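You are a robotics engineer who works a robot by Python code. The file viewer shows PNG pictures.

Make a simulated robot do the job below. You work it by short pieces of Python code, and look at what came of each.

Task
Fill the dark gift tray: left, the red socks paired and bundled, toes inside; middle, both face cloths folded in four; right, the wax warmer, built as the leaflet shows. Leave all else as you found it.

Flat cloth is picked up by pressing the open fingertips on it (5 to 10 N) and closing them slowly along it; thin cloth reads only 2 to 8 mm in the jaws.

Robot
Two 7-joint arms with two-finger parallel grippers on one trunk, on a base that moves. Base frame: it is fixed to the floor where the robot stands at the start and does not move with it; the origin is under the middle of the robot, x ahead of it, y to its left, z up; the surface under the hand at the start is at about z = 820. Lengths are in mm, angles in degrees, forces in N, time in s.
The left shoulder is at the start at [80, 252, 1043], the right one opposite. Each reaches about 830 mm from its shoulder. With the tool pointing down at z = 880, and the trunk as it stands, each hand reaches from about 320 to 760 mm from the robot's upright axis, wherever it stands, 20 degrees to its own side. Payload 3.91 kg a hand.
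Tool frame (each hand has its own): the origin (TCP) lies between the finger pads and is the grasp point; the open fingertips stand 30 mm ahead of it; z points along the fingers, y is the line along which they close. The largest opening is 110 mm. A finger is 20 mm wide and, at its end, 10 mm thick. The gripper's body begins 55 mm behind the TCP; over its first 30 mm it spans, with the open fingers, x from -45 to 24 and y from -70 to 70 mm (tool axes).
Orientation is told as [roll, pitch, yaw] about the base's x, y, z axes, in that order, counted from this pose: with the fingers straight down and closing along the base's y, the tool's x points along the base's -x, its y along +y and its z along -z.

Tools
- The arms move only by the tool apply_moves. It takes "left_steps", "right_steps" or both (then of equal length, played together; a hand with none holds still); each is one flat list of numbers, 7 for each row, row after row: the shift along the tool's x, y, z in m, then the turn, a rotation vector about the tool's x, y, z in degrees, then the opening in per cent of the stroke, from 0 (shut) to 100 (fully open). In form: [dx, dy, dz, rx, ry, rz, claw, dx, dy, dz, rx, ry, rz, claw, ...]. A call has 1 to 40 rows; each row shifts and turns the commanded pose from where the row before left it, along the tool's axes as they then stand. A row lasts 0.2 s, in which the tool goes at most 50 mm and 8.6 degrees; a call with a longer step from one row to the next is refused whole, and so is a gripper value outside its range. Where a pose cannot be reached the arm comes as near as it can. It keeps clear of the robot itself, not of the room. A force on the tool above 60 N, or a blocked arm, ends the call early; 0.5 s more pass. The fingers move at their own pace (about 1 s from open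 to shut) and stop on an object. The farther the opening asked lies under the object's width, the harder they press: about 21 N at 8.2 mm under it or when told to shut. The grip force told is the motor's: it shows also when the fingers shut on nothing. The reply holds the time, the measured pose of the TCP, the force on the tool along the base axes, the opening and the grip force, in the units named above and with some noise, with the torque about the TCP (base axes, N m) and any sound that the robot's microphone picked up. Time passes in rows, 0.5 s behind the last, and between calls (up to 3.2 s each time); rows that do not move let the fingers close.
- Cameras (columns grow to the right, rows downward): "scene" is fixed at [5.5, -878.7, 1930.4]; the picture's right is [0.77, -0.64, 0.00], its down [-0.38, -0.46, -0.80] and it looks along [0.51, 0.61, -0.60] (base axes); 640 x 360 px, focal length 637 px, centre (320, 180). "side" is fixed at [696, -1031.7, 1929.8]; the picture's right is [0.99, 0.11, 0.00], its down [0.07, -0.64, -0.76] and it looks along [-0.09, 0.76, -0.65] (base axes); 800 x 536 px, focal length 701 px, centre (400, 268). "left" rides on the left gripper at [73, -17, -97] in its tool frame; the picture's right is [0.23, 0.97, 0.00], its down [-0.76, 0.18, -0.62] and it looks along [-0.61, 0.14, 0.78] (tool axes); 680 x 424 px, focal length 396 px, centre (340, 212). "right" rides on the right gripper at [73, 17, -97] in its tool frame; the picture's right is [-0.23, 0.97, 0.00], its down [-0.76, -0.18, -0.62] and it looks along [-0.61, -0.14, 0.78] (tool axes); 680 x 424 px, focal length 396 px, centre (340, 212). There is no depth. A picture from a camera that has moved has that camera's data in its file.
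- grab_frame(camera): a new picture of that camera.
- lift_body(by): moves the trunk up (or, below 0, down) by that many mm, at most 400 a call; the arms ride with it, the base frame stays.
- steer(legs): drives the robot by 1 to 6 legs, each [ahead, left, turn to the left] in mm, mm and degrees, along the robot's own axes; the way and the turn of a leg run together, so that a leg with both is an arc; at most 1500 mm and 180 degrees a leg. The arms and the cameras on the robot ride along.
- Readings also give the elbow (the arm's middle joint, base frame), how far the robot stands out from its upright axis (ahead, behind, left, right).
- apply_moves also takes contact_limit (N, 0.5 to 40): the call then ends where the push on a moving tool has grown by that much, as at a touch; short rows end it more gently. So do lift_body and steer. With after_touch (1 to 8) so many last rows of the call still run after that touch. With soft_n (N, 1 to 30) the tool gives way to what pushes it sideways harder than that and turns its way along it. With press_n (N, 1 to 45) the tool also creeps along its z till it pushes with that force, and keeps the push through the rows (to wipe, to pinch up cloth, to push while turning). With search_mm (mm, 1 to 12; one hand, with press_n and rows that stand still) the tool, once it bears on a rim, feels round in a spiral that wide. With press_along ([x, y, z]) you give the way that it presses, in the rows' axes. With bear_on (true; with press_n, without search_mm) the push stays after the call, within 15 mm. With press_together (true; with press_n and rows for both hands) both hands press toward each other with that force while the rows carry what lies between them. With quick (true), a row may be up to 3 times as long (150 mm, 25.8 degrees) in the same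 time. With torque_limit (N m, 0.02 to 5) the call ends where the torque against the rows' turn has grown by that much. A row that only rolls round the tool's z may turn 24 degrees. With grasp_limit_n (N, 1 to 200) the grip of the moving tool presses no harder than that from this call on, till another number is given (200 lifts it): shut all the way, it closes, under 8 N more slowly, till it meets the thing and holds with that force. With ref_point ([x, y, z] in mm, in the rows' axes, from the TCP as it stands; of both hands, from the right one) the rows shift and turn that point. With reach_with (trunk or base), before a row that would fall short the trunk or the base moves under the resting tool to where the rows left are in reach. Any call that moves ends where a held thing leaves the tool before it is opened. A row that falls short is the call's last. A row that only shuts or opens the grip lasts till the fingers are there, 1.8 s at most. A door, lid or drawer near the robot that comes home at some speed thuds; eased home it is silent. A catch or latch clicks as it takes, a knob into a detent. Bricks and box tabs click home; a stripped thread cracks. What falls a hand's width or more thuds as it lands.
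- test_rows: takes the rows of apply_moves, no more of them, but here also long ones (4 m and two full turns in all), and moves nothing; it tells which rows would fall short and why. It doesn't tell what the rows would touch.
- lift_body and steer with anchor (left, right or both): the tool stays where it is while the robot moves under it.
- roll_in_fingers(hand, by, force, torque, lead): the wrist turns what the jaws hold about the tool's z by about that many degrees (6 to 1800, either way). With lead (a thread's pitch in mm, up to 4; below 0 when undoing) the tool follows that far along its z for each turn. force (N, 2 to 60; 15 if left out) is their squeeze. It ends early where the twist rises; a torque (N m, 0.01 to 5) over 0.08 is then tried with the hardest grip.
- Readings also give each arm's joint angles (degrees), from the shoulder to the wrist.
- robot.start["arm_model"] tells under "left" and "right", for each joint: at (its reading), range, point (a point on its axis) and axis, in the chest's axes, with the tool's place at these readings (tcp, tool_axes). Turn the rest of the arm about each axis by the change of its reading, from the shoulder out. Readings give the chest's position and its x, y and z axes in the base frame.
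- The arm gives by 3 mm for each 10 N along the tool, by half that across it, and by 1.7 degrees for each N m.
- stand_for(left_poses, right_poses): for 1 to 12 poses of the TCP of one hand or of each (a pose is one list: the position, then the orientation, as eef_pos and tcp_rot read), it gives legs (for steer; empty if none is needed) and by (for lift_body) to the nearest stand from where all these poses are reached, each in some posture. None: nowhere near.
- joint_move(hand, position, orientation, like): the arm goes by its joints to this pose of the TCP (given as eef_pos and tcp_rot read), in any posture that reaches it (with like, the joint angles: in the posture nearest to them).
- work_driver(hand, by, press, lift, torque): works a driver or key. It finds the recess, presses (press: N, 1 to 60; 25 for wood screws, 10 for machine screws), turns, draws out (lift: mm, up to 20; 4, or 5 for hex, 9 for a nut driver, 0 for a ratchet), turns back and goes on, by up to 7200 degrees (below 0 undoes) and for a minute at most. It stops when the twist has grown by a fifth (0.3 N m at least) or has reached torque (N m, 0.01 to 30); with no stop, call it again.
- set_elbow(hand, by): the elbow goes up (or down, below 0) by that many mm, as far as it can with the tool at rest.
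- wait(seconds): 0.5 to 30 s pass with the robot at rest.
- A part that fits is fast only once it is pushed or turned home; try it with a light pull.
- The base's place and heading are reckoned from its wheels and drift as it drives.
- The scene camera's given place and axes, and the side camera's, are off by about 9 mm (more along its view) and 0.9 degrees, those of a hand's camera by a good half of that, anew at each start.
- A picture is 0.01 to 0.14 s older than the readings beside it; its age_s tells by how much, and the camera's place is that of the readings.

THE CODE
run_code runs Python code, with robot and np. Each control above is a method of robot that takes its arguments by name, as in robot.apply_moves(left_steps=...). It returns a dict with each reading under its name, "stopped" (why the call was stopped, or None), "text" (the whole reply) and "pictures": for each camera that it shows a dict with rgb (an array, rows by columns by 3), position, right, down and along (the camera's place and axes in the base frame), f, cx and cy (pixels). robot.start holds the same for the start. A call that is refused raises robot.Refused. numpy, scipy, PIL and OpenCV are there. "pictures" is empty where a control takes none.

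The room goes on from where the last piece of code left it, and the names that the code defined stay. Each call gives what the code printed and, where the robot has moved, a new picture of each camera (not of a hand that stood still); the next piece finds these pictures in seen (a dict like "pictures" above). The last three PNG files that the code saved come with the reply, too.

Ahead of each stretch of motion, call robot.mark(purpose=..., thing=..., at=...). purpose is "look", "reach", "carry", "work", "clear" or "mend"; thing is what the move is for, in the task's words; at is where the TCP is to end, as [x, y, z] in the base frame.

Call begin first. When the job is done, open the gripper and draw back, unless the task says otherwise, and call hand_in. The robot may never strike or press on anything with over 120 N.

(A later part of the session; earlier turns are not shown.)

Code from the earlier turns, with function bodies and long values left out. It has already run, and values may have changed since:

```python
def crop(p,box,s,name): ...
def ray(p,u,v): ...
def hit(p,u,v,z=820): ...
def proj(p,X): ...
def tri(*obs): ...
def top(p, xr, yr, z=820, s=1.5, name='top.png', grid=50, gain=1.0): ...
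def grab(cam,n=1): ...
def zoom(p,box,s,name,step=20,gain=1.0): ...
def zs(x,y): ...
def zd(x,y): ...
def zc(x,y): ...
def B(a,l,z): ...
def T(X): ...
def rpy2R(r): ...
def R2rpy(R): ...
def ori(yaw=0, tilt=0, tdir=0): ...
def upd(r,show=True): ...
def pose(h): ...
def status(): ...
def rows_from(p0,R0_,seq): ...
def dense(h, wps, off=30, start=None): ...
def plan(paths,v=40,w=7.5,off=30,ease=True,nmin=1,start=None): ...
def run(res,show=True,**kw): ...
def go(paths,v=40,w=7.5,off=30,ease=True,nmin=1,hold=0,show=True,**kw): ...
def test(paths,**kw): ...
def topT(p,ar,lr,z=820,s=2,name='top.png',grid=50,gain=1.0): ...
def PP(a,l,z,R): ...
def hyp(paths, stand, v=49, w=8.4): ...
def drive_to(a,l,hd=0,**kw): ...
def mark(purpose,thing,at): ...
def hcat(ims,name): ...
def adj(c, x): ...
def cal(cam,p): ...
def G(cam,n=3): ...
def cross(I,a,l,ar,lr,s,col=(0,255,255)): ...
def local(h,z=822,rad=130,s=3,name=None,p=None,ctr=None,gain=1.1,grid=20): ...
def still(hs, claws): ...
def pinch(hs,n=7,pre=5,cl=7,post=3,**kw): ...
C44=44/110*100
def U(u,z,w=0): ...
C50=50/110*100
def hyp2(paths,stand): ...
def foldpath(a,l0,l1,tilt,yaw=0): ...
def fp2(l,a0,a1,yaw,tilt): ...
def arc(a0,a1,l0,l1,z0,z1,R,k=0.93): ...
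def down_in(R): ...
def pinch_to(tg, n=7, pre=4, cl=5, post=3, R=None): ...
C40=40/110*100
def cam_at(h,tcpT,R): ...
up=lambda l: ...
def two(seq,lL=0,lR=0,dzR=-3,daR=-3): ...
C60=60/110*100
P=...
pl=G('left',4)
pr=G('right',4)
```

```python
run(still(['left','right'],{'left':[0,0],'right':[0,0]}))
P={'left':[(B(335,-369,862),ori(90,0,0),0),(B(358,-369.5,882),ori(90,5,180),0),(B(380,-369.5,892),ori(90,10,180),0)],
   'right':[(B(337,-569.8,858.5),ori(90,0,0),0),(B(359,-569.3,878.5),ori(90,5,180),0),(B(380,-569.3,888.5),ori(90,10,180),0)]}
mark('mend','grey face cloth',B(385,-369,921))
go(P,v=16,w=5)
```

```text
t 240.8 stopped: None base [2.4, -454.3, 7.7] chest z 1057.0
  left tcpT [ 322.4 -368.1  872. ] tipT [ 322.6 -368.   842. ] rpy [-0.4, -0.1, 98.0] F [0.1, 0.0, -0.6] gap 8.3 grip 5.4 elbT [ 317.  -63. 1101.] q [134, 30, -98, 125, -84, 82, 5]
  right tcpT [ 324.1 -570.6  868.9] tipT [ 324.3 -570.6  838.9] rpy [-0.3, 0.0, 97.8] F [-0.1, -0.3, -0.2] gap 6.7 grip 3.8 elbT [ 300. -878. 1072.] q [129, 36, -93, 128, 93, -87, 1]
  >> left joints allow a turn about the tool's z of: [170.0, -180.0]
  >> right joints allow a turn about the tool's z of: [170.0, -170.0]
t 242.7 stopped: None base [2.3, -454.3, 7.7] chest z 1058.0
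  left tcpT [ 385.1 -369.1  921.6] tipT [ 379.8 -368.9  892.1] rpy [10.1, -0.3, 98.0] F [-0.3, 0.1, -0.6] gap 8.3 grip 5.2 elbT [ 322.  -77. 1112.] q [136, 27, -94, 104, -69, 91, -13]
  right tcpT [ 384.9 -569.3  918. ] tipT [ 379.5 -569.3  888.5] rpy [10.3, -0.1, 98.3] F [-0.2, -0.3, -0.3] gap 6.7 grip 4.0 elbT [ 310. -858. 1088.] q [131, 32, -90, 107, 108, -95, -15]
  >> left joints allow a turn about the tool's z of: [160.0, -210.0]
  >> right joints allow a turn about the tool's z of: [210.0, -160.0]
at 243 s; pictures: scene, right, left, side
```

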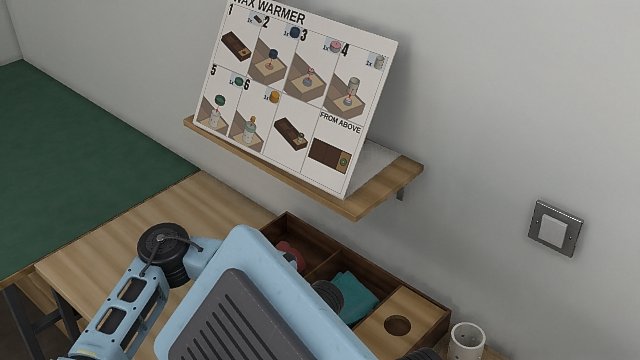

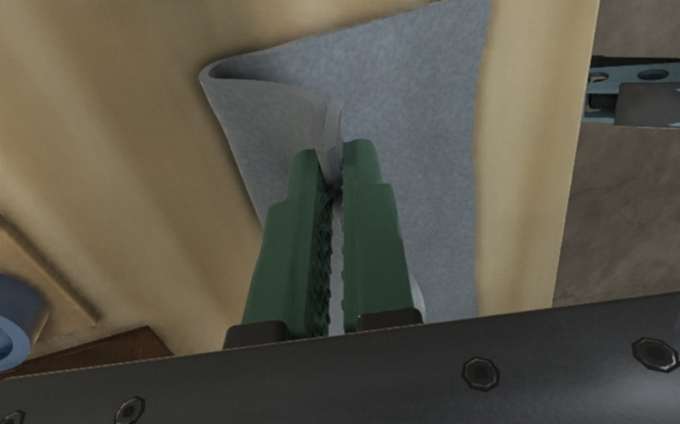

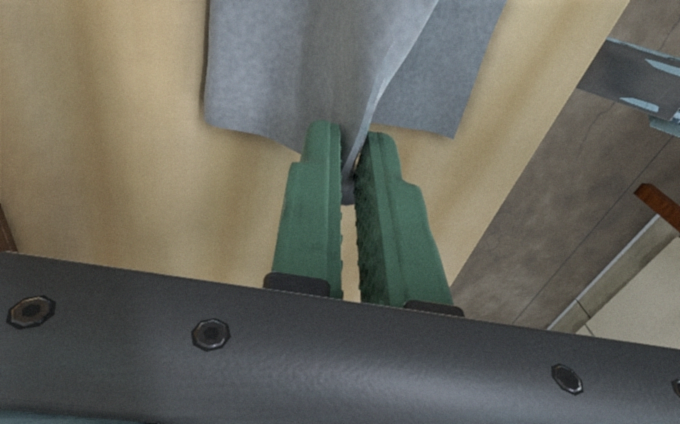

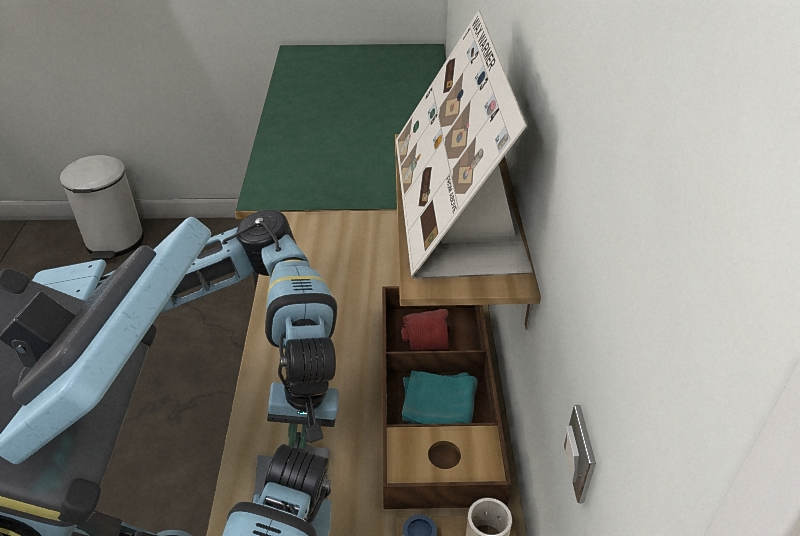

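```python
pl=G('left',6);pr=G('right',6)
hcat([zoom(pl,(280,0,520,240),3.6,None,step=0,gain=1.2),zoom(pr,(280,70,500,340),3.2,None,step=0,gain=1.7)],'a.png')
hcat([topT(pl,(270,450),(-480,-320),z=826,s=4,name=None,grid=20,gain=1.2),topT(pr,(270,450),(-640,-440),z=823,s=4,name=None,grid=20,gain=1.5)],'c.png')
ps=G('side',6);zoom(ps,(240,400,350,536),7,'b.png',step=0,gain=1.5)
```

```text
at 243 s; pictures: a.png, c.png, b.png
```

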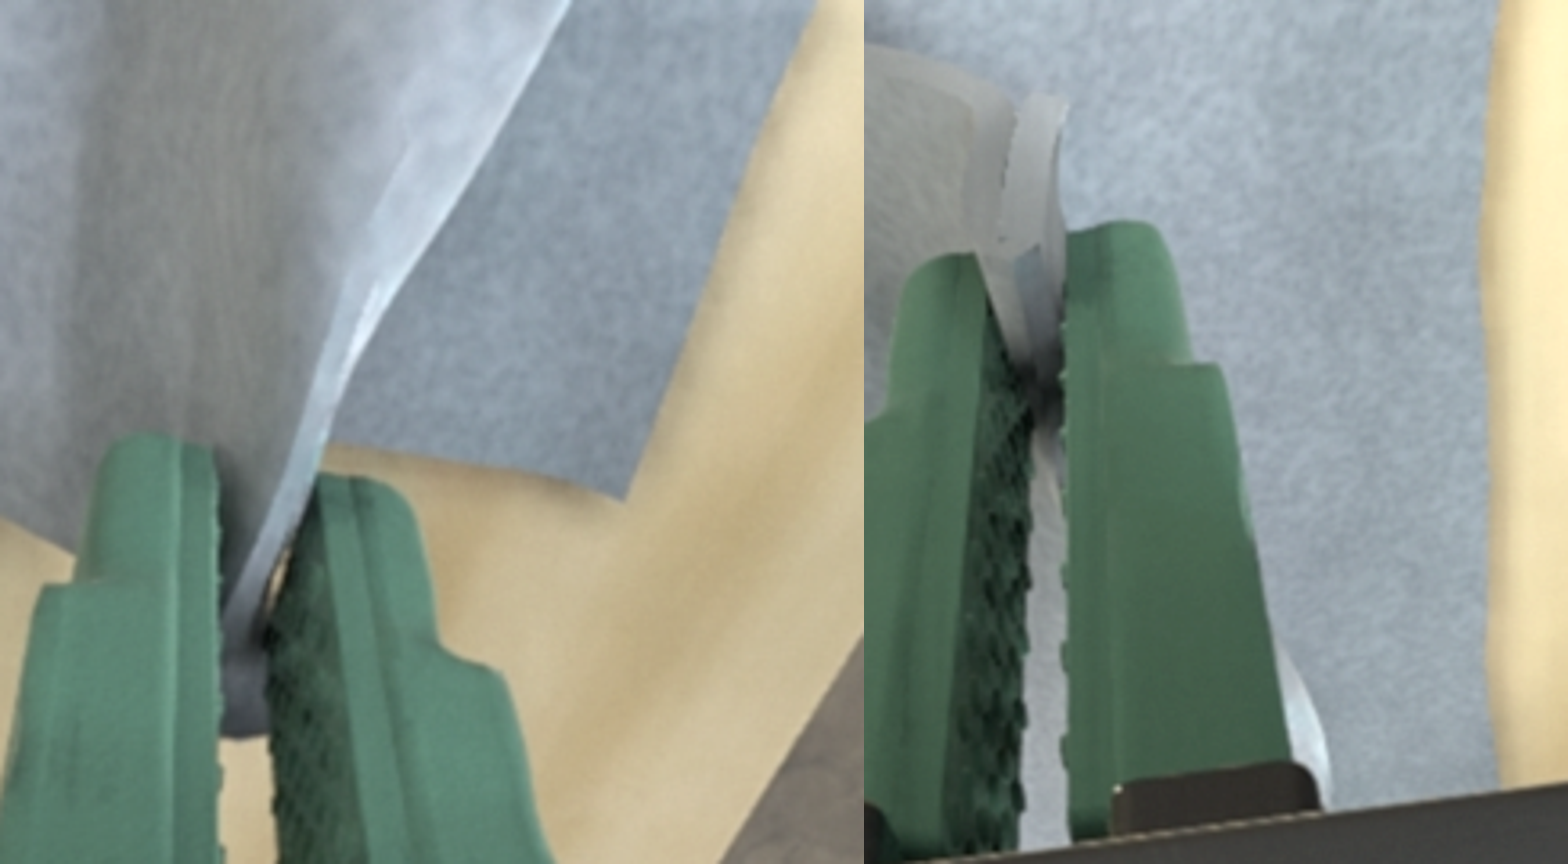

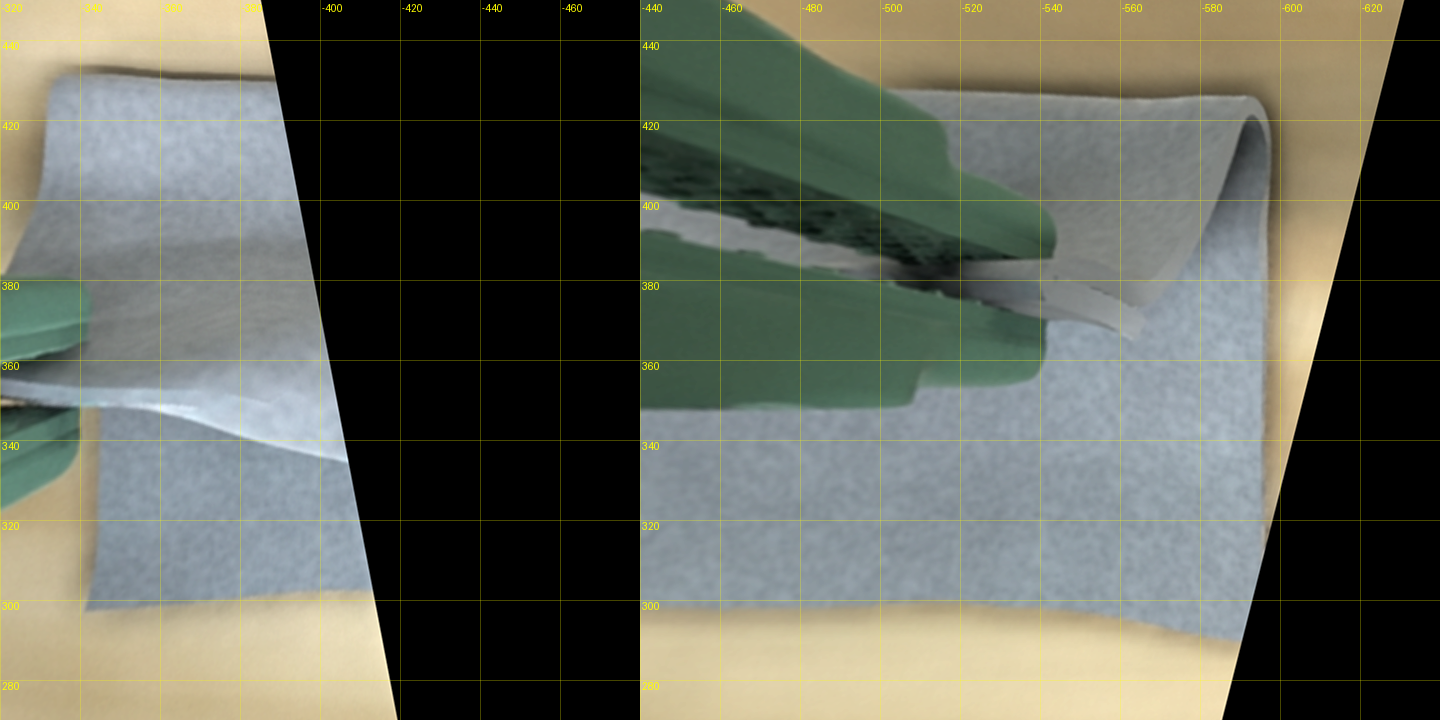

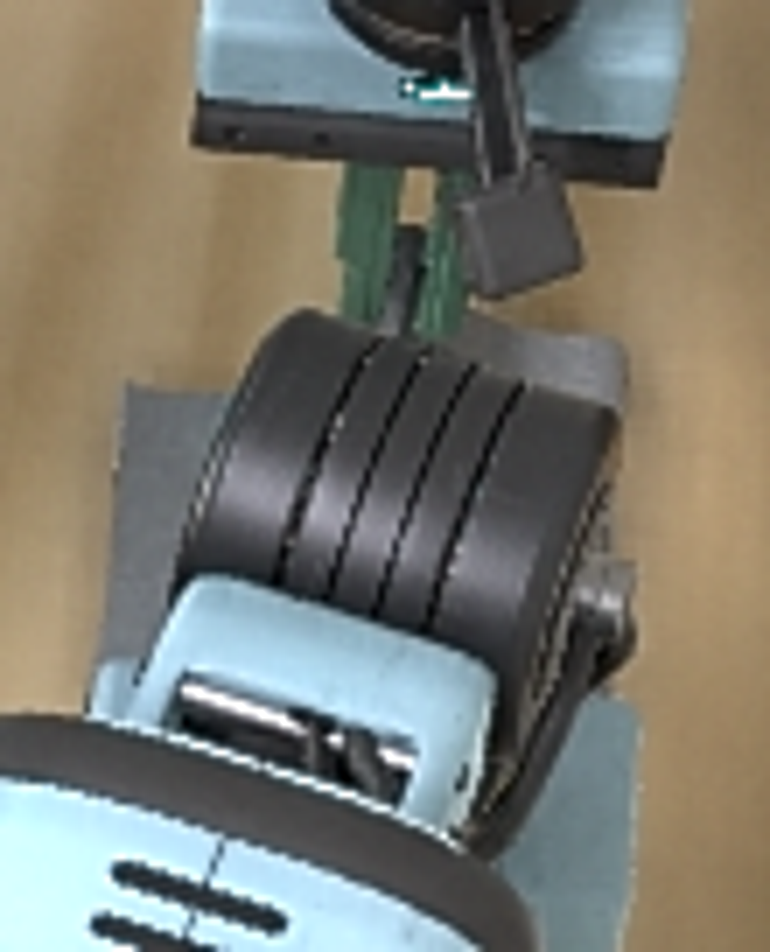

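```python
P={'left':[(B(355,-368.5,874),ori(90,18,180),0),(B(336,-368,852),ori(90,27,180),0),(B(330,-368,843),ori(90,30,180),0),(B(335,-368,837.5),ori(90,30,180),0)],
   'right':[(B(352,-570,870),ori(90,18,180),0),(B(332,-570.6,848),ori(90,27,180),0),(B(326,-570.6,839),ori(90,30,180),0),(B(331,-570.6,833.5),ori(90,30,180),0)]}
mark('work','grey face cloth',B(350,-368,863))
go(P,v=14,w=5)
pl=G('left',4);pr=G('right',4)
hcat([zoom(pl,(230,0,460,280),3,None,step=0,gain=1.2),zoom(pr,(230,20,480,300),3,None,step=0,gain=1.7)],'a.png')
hcat([topT(pl,(270,450),(-460,-320),z=829,s=4,name=None,grid=20,gain=1.2),topT(pr,(270,450),(-640,-480),z=825,s=4,name=None,grid=20,gain=1.5)],'c.png')
```

```text
t 244.8 stopped: None base [2.3, -454.3, 7.7] chest z 1057.1
  left tcpT [ 349.4 -368.4  863.6] tipT [ 334.4 -368.5  837.6] rpy [30.1, 0.2, 98.1] F [-0.9, 0.4, 1.6] gap 8.0 grip 4.9 elbT [ 331.  -82. 1056.] q [126, 26, -96, 100, -60, 93, -17]
  right tcpT [ 346.6 -570.6  859.7] tipT [ 331.7 -570.6  833.7] rpy [29.8, 0.1, 97.9] F [-0.5, -0.1, 0.3] gap 6.7 grip 3.6 elbT [ 315. -852. 1042.] q [123, 31, -93, 103, 117, -96, -18]
  >> left joints allow a turn about the tool's z of: [160.0, -220.0]
  >> right joints allow a turn about the tool's z of: [220.0, -160.0]
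at 245 s; pictures: scene, right, left, side, a.png, c.png
```

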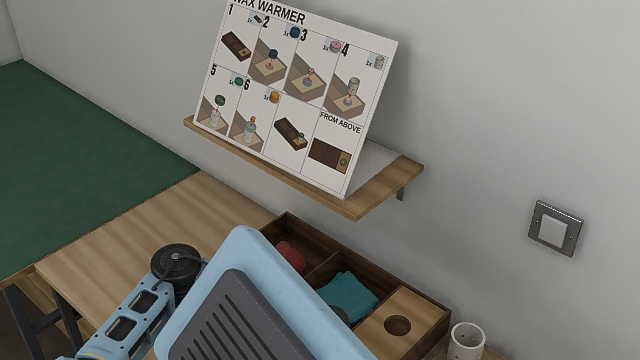

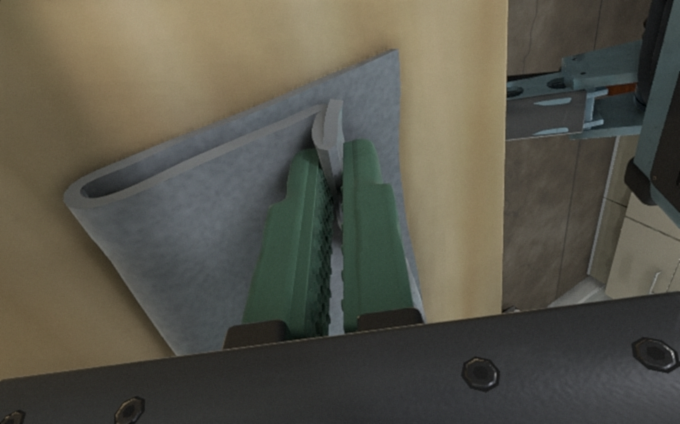

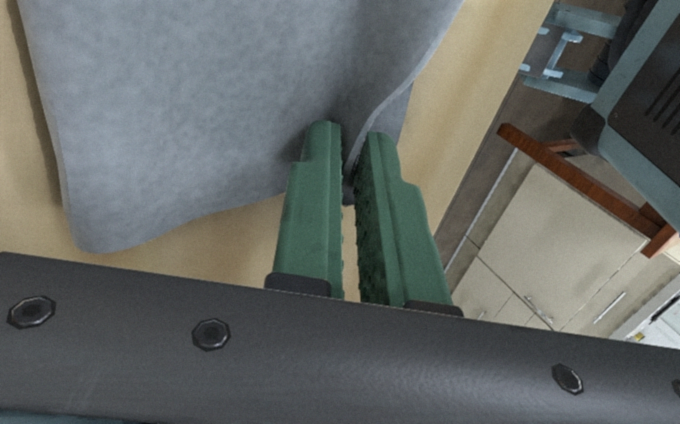

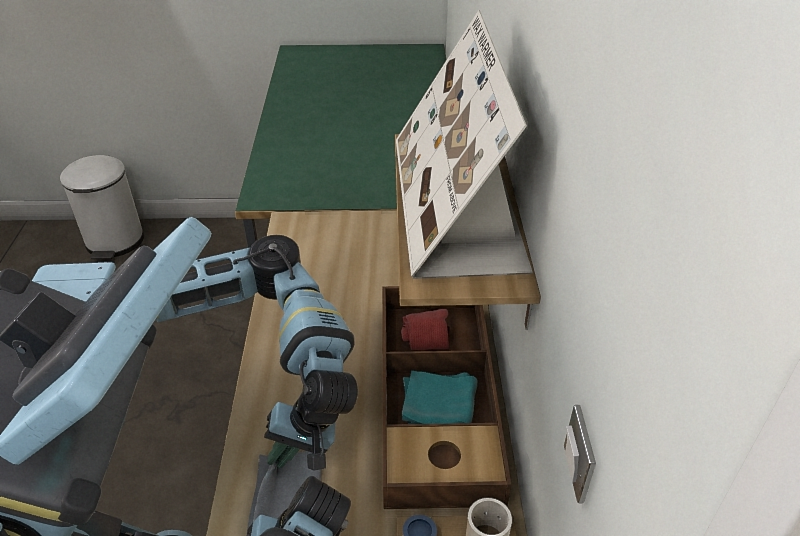

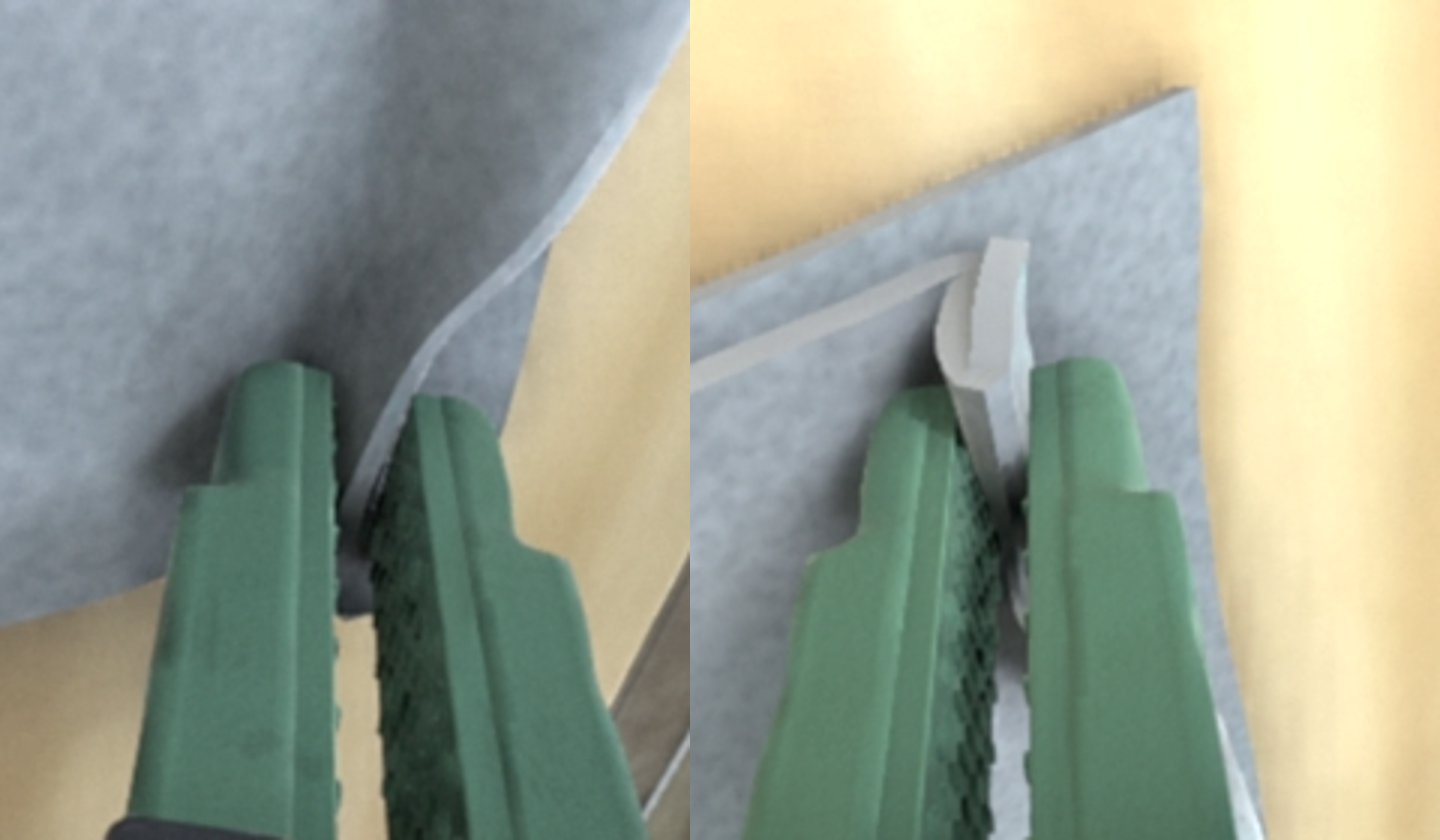

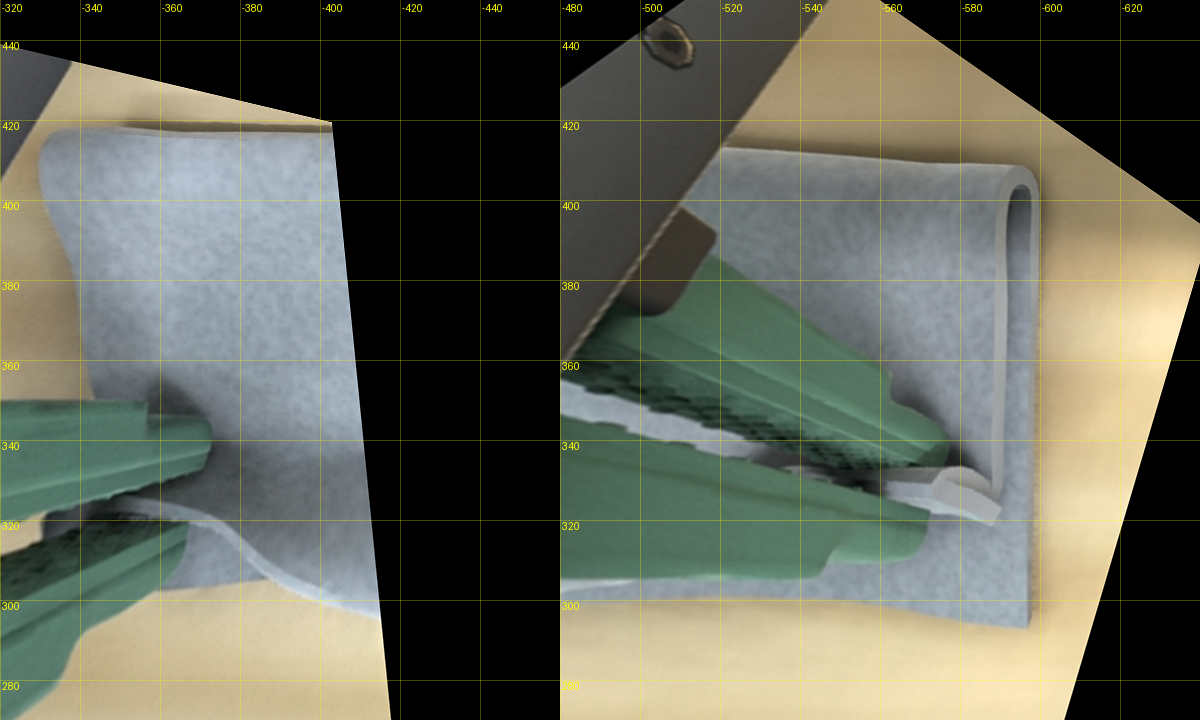

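```python
P={'left':[(B(348,-368.5,864),ori(90,26,180),0),(B(382,-369,891),ori(90,22,180),0),(B(366,-368.5,868),ori(90,26,180),0),(B(353,-368,848),ori(90,30,180),0),(B(350,-368,838.5),ori(90,30,180),0)],
   'right':[(B(344,-570,860),ori(90,26,180),0),(B(379,-569.5,887),ori(90,22,180),0),(B(362,-570,864),ori(90,26,180),0),(B(348,-570.6,844),ori(90,30,180),0),(B(344,-570.6,834.5),ori(90,30,180),0)]}
mark('mend','grey face cloth',B(365,-368,864))
go(P,v=18,w=5)
pl=G('left',4);pr=G('right',4)
hcat([topT(pl,(270,450),(-460,-320),z=829,s=4,name=None,grid=20,gain=1.2),topT(pr,(270,450),(-640,-480),z=825,s=4,name=None,grid=20,gain=1.5)],'c.png')
```

```text
t 247.1 stopped: None base [2.4, -454.3, 7.7] chest z 1057.2
  left tcpT [ 365.3 -367.9  864.2] tipT [ 350.4 -367.8  838.2] rpy [30.0, -0.1, 97.7] F [0.3, 0.4, 0.9] gap 8.0 grip 4.7 elbT [ 333.  -89. 1056.] q [126, 25, -96, 96, -60, 95, -19]
  right tcpT [ 359.7 -571.   860.5] tipT [ 344.7 -571.1  834.5] rpy [30.0, 0.3, 97.9] F [0.0, -0.5, 0.2] gap 6.7 grip 3.6 elbT [ 317. -846. 1042.] q [123, 30, -93, 100, 117, -98, -19]
  >> left joints allow a turn about the tool's z of: [160.0, -220.0]
  >> right joints allow a turn about the tool's z of: [220.0, -160.0]
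at 247 s; pictures: scene, right, left, side, c.png
```

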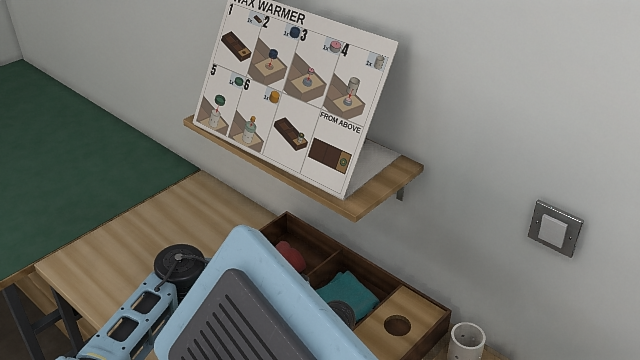

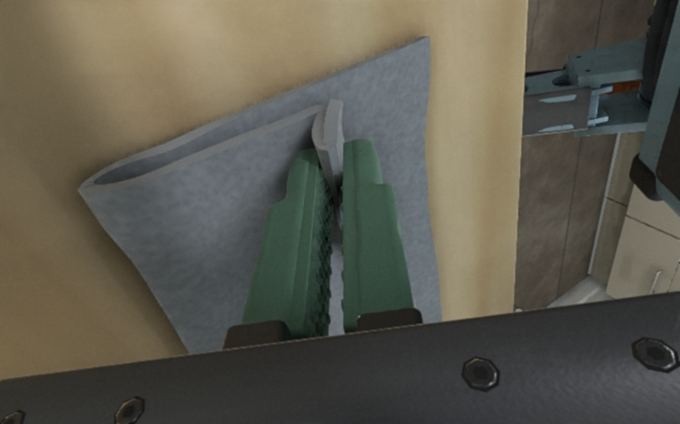

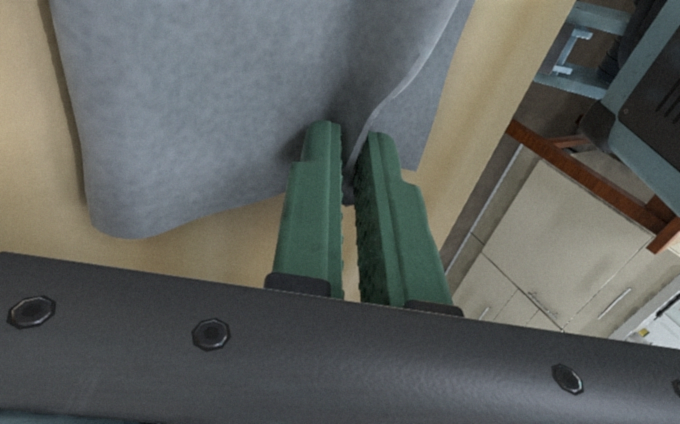

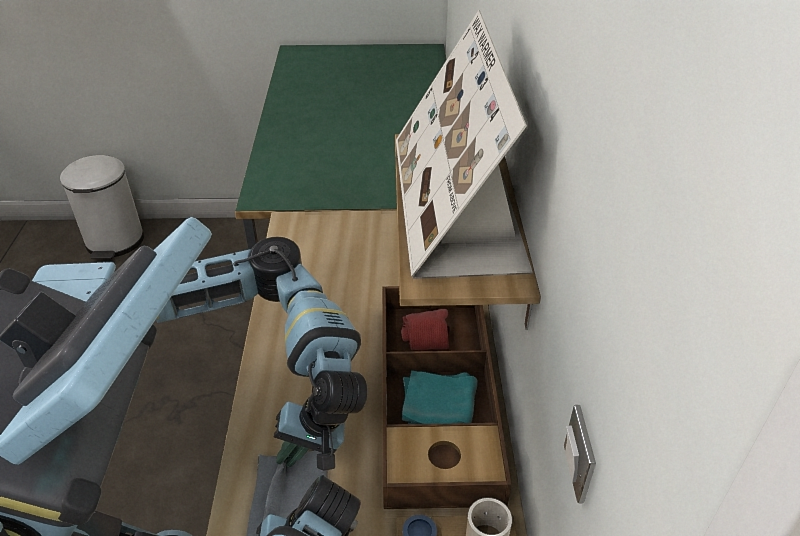

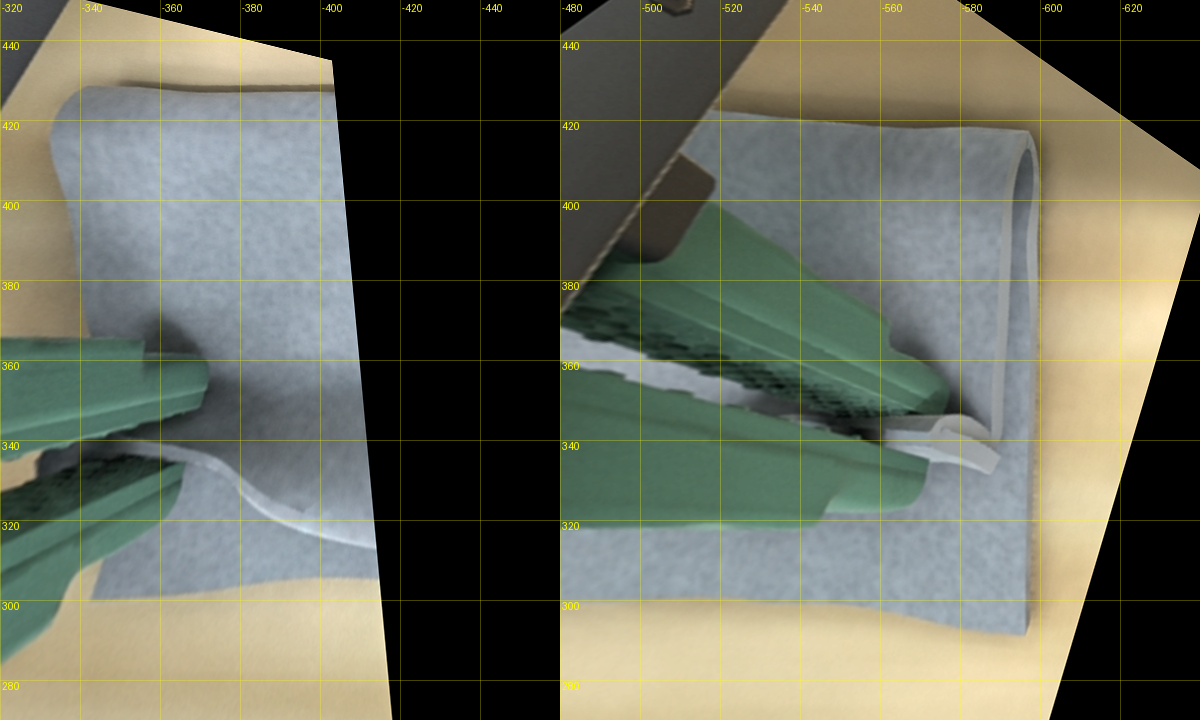

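```python
res={}
for h in('left','right'):
    rows=[]
    for i in range(3): rows+=[0.,0.0072,0.,0.,0.,0.,float((i+1)/3*C50)]
    rows+=[0.,0.,0.,0.,0.,0.,float(C50)]
    res[h+'_steps']=rows
mark('clear','grey face cloth',B(347,-368,875))
run(res)
pl=G('left',4);pr=G('right',4)
hcat([zoom(pl,(230,0,460,280),3,None,step=0,gain=1.2),zoom(pr,(200,20,450,300),3,None,step=0,gain=1.5)],'a.png')
hcat([topT(pl,(270,450),(-460,-320),z=829,s=4,name=None,grid=20,gain=1.2),topT(pr,(270,450),(-640,-480),z=825,s=4,name=None,grid=20,gain=1.5)],'c.png')
```

```text
t 248.3 stopped: None base [2.4, -454.3, 7.7] chest z 1057.1
  left tcpT [ 347.3 -368.   874.4] tipT [ 332.3 -368.   848.4] rpy [29.9, 0.0, 98.1] F [0.3, 0.6, 0.8] gap 50.6 grip 0.1 elbT [ 330.  -81. 1061.] q [126, 26, -95, 100, -59, 94, -16]
  right tcpT [ 340.7 -570.5  870.8] tipT [ 325.7 -570.6  844.8] rpy [30.0, 0.3, 97.9] F [0.3, -0.4, -0.2] gap 50.6 grip 0.1 elbT [ 314. -853. 1045.] q [123, 32, -92, 104, 118, -97, -16]
  >> left joints allow a turn about the tool's z of: [160.0, -220.0]
  >> right joints allow a turn about the tool's z of: [220.0, -160.0]
at 248 s; pictures: scene, right, left, side, a.png, c.png
```

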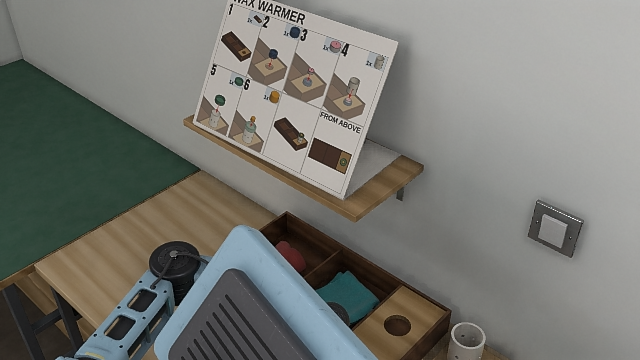

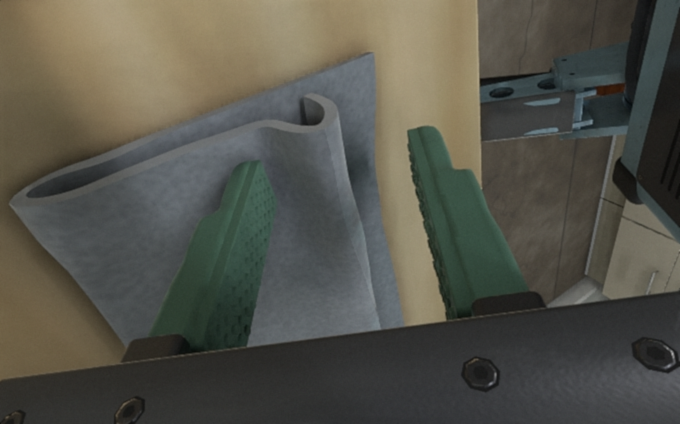

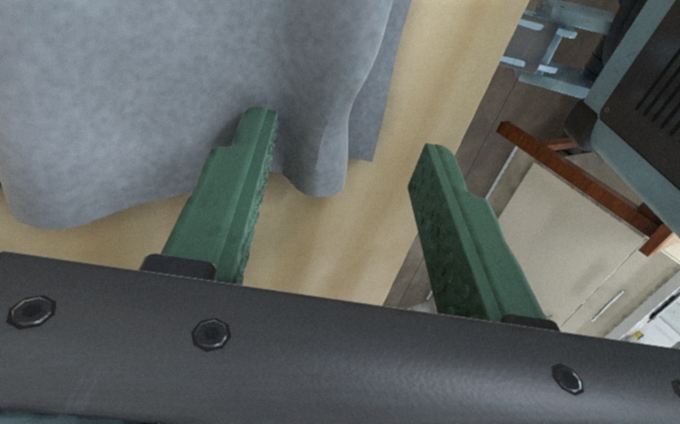

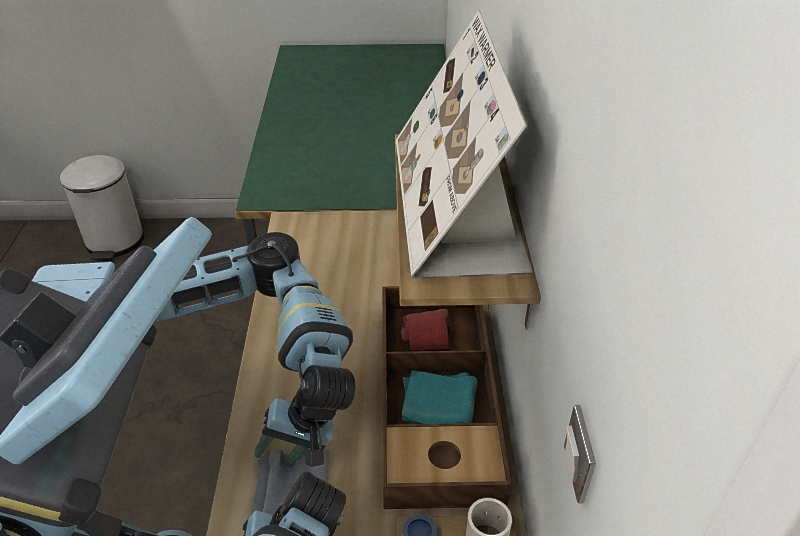

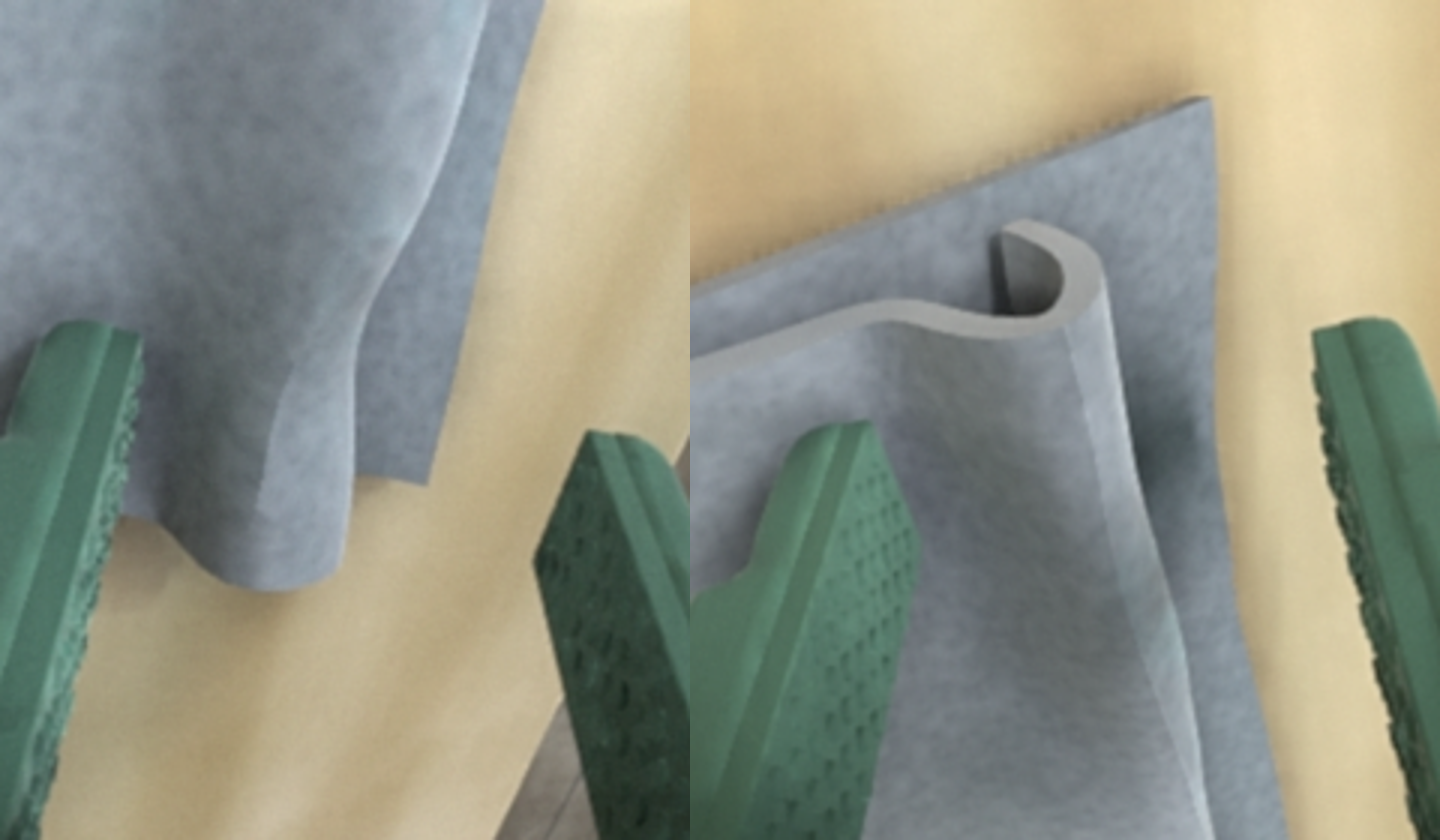

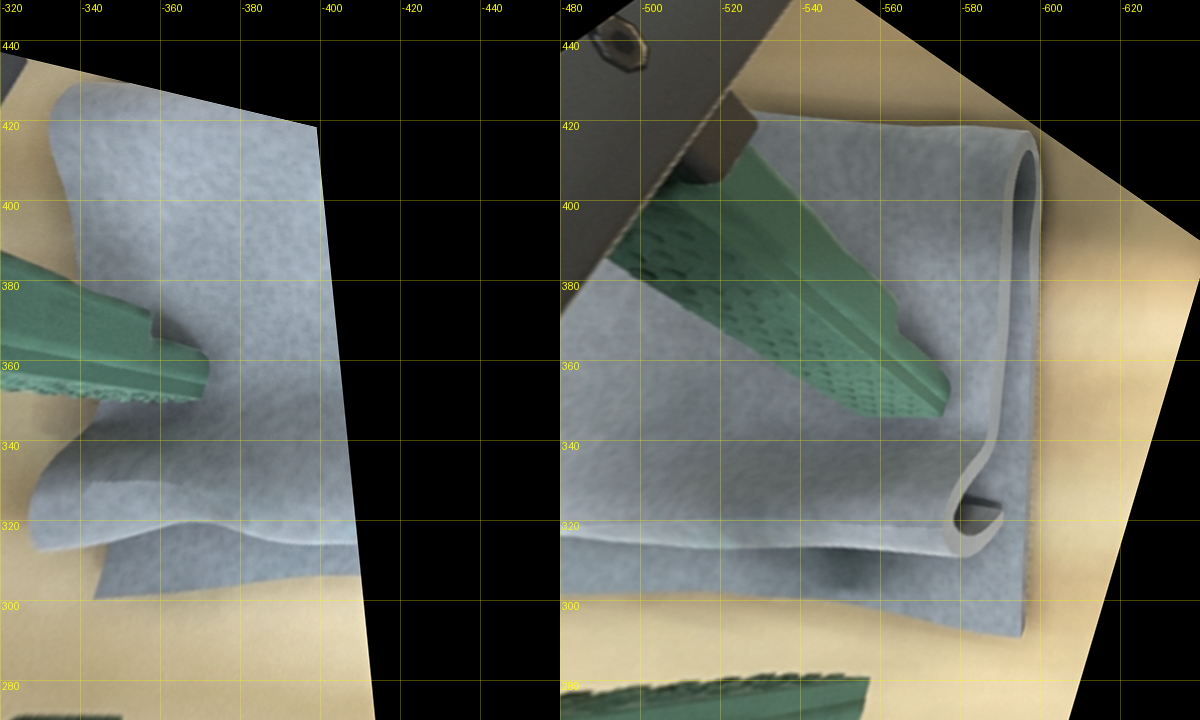

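```python
P={'left':[(B(337,-368,872),ori(90,24,180),C50),(B(348,-395,900),ori(55,10,180),C44),(B(362,-472,895),ori(0,0,0),C40)],
   'right':[(B(331,-573,868),ori(90,24,180),C50),(B(340,-640,920),ori(55,10,180),C50),(B(360,-700,970),ori(0,0,0),C50)]}
t=robot.test_rows(**plan(P,v=35,w=7.5));print(t['text'])
if 'every row' in t['text']:
    mark('reach','grey face cloth',B(362,-472,925))
    go(P,v=35,w=7.5)
    pl=G('left',4);pr=G('right',4)
    zoom(pl,(0,0,680,330),2.3,'a.png',step=0,gain=1.2)
    topT(pl,(270,450),(-630,-320),z=829,s=4,name='c.png',grid=20,gain=1.2)
```

```text
every row is in reach
t 251.8 stopped: None base [2.4, -454.3, 7.7] chest z 1057.4
  left tcpT [ 361.  -472.7  925.4] tipT [ 361.  -472.8  895.4] rpy [-0.1, 0.1, 7.5] F [-0.2, 0.4, -0.7] gap 41.0 grip 0.1 elbT [ 346. -165. 1093.] q [131, 11, -86, 103, -81, 93, -88]
  right tcpT [ 360.2 -700.4  999.8] tipT [ 360.2 -700.2  969.8] rpy [0.5, 0.1, 8.0] F [0.5, -0.5, -0.3] gap 50.6 grip 0.1 elbT [ 205. -964. 1137.] q [149, 56, -94, 120, 112, -97, 64]
  >> left joints allow a turn about the tool's z of: [80.0, -280.0]
  >> right joints allow a turn about the tool's z of: [110.0, -240.0]
at 252 s; pictures: scene, right, left, side, a.png, c.png
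```

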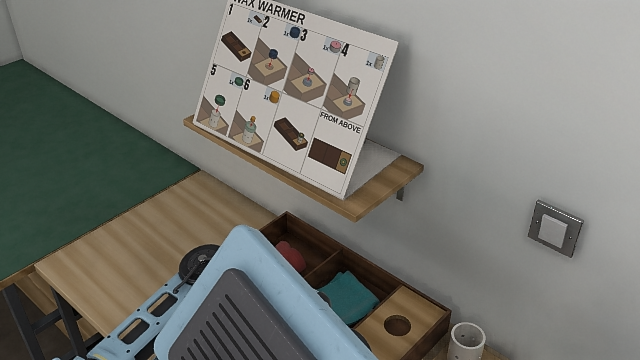

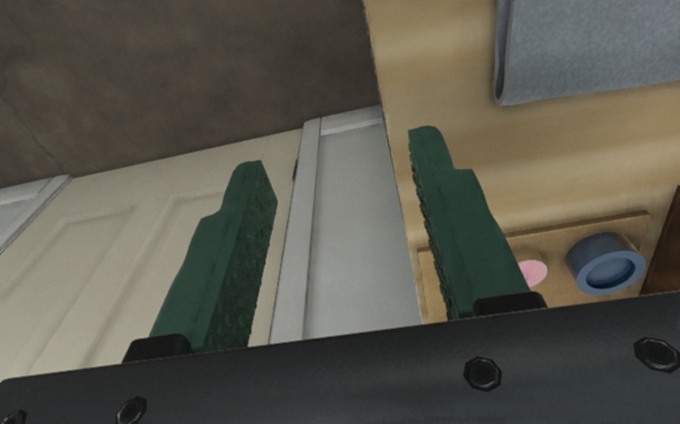

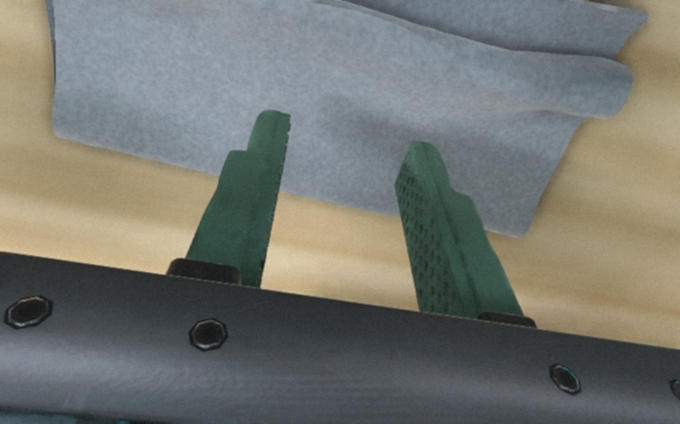

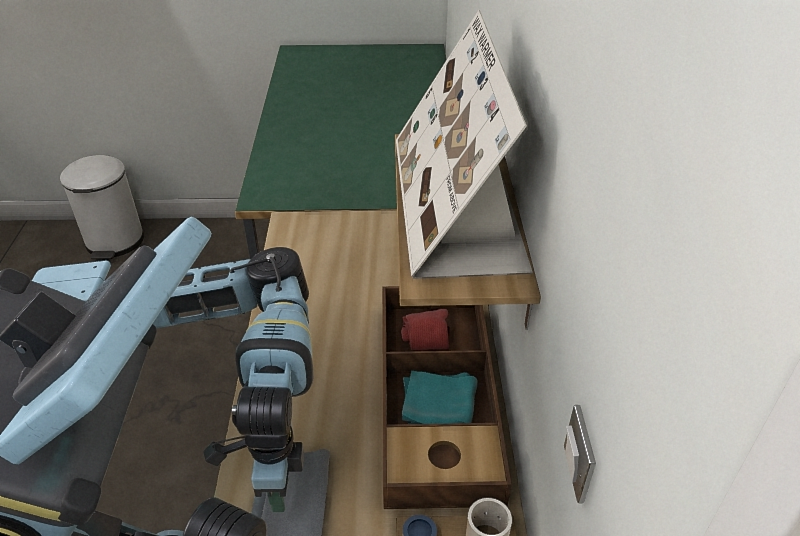

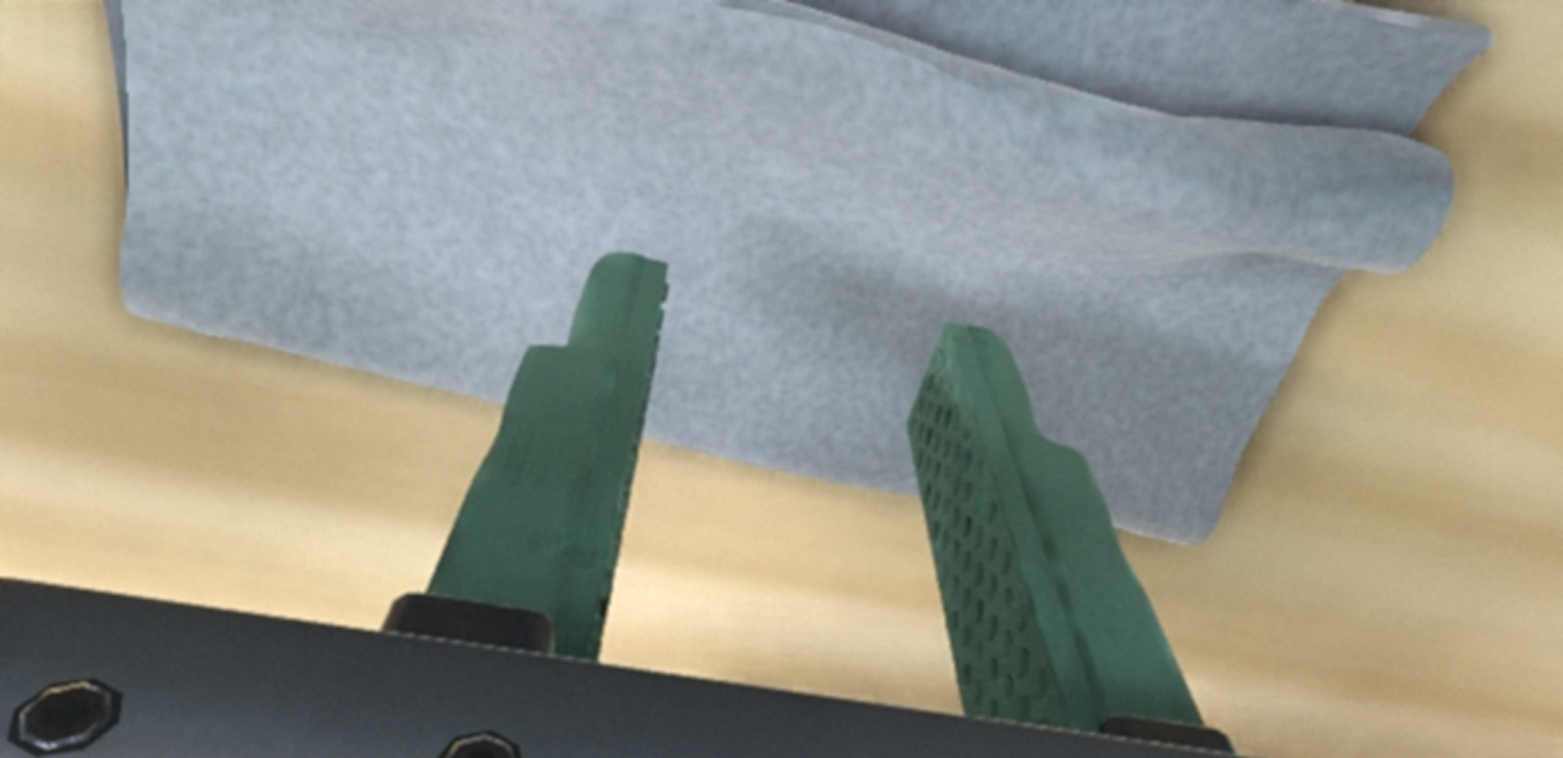

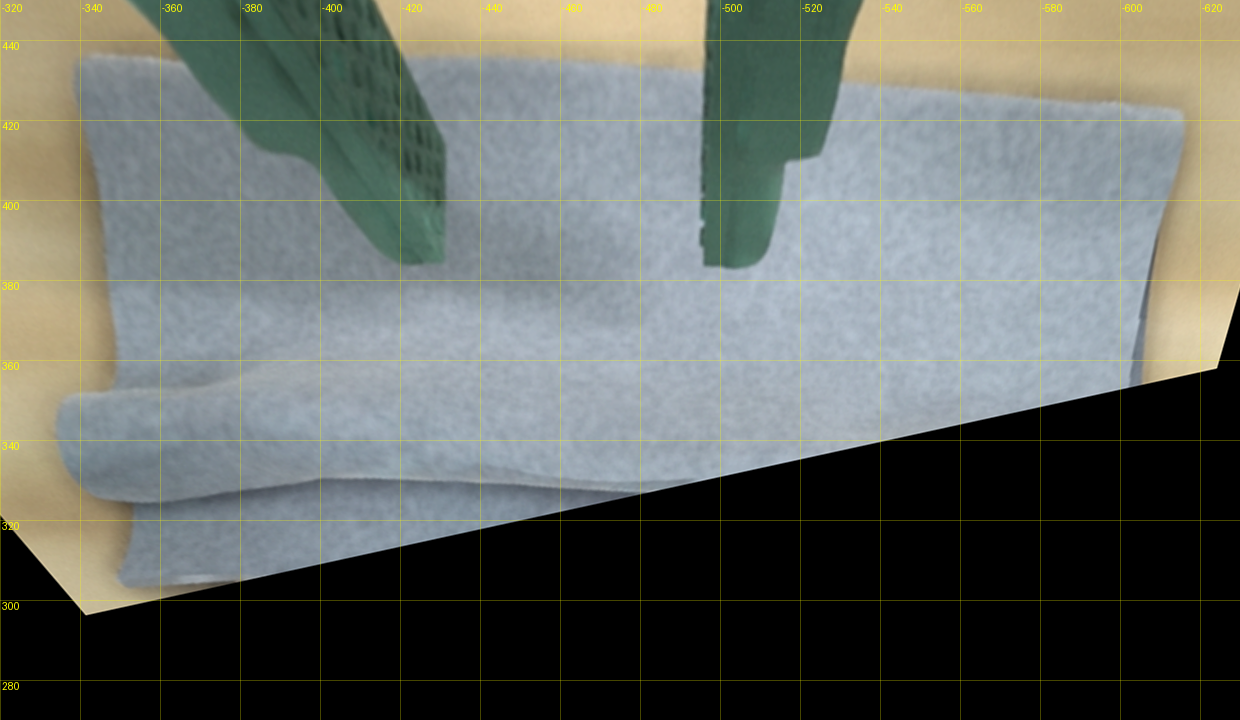

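```python
mark('reach','grey face cloth',B(370,-477,860))
go({'left':[(B(369,-476.5,850),ori(-2),C40),(B(370,-477,831),ori(-2),C40)]},v=25,w=5)
mark('work','grey face cloth',B(370,-477,858))
pinch_to({'left':(0,0,0)},n=8,pre=4,cl=6,post=3)
```

```text
t 253.6 stopped: None base [2.4, -454.3, 7.7] chest z 1057.4
  left tcpT [ 370.7 -475.8  861.3] tipT [ 370.6 -475.8  831.3] rpy [0.0, 0.1, 6.1] F [0.0, 0.4, 1.3] gap 40.0 grip 0.0 elbT [ 350. -168. 1056.] q [125, 11, -91, 102, -88, 89, -90]
  right tcpT [ 360.1 -700.6  999.8] tipT [ 360.  -700.4  969.8] rpy [0.5, 0.1, 8.1] F [0.4, -0.5, -0.3] gap 50.6 grip 0.0 elbT [ 205. -964. 1137.] q [149, 56, -94, 120, 112, -97, 64]
  >> left joints allow a turn about the tool's z of: [80.0, -260.0]
t 257.8 stopped: None base [2.4, -454.3, 7.7] chest z 1057.5
  left tcpT [ 370.2 -476.4  859.7] tipT [ 370.1 -476.6  829.7] rpy [-0.4, 0.1, 6.5] F [-1.2, 0.0, 8.8] gap 8.3 grip 18.4 elbT [ 350. -167. 1054.] q [125, 11, -91, 102, -89, 89, -90]
  right tcpT [ 359.7 -700.7 1000. ] tipT [ 359.6 -700.4  970. ] rpy [0.5, 0.1, 8.1] F [0.4, -0.4, -0.2] gap 50.6 grip 0.1 elbT [ 205. -964. 1137.] q [149, 56, -94, 120, 112, -97, 64]
  >> left joints allow a turn about the tool's z of: [80.0, -260.0]
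at 258 s; pictures: scene, left, side
```

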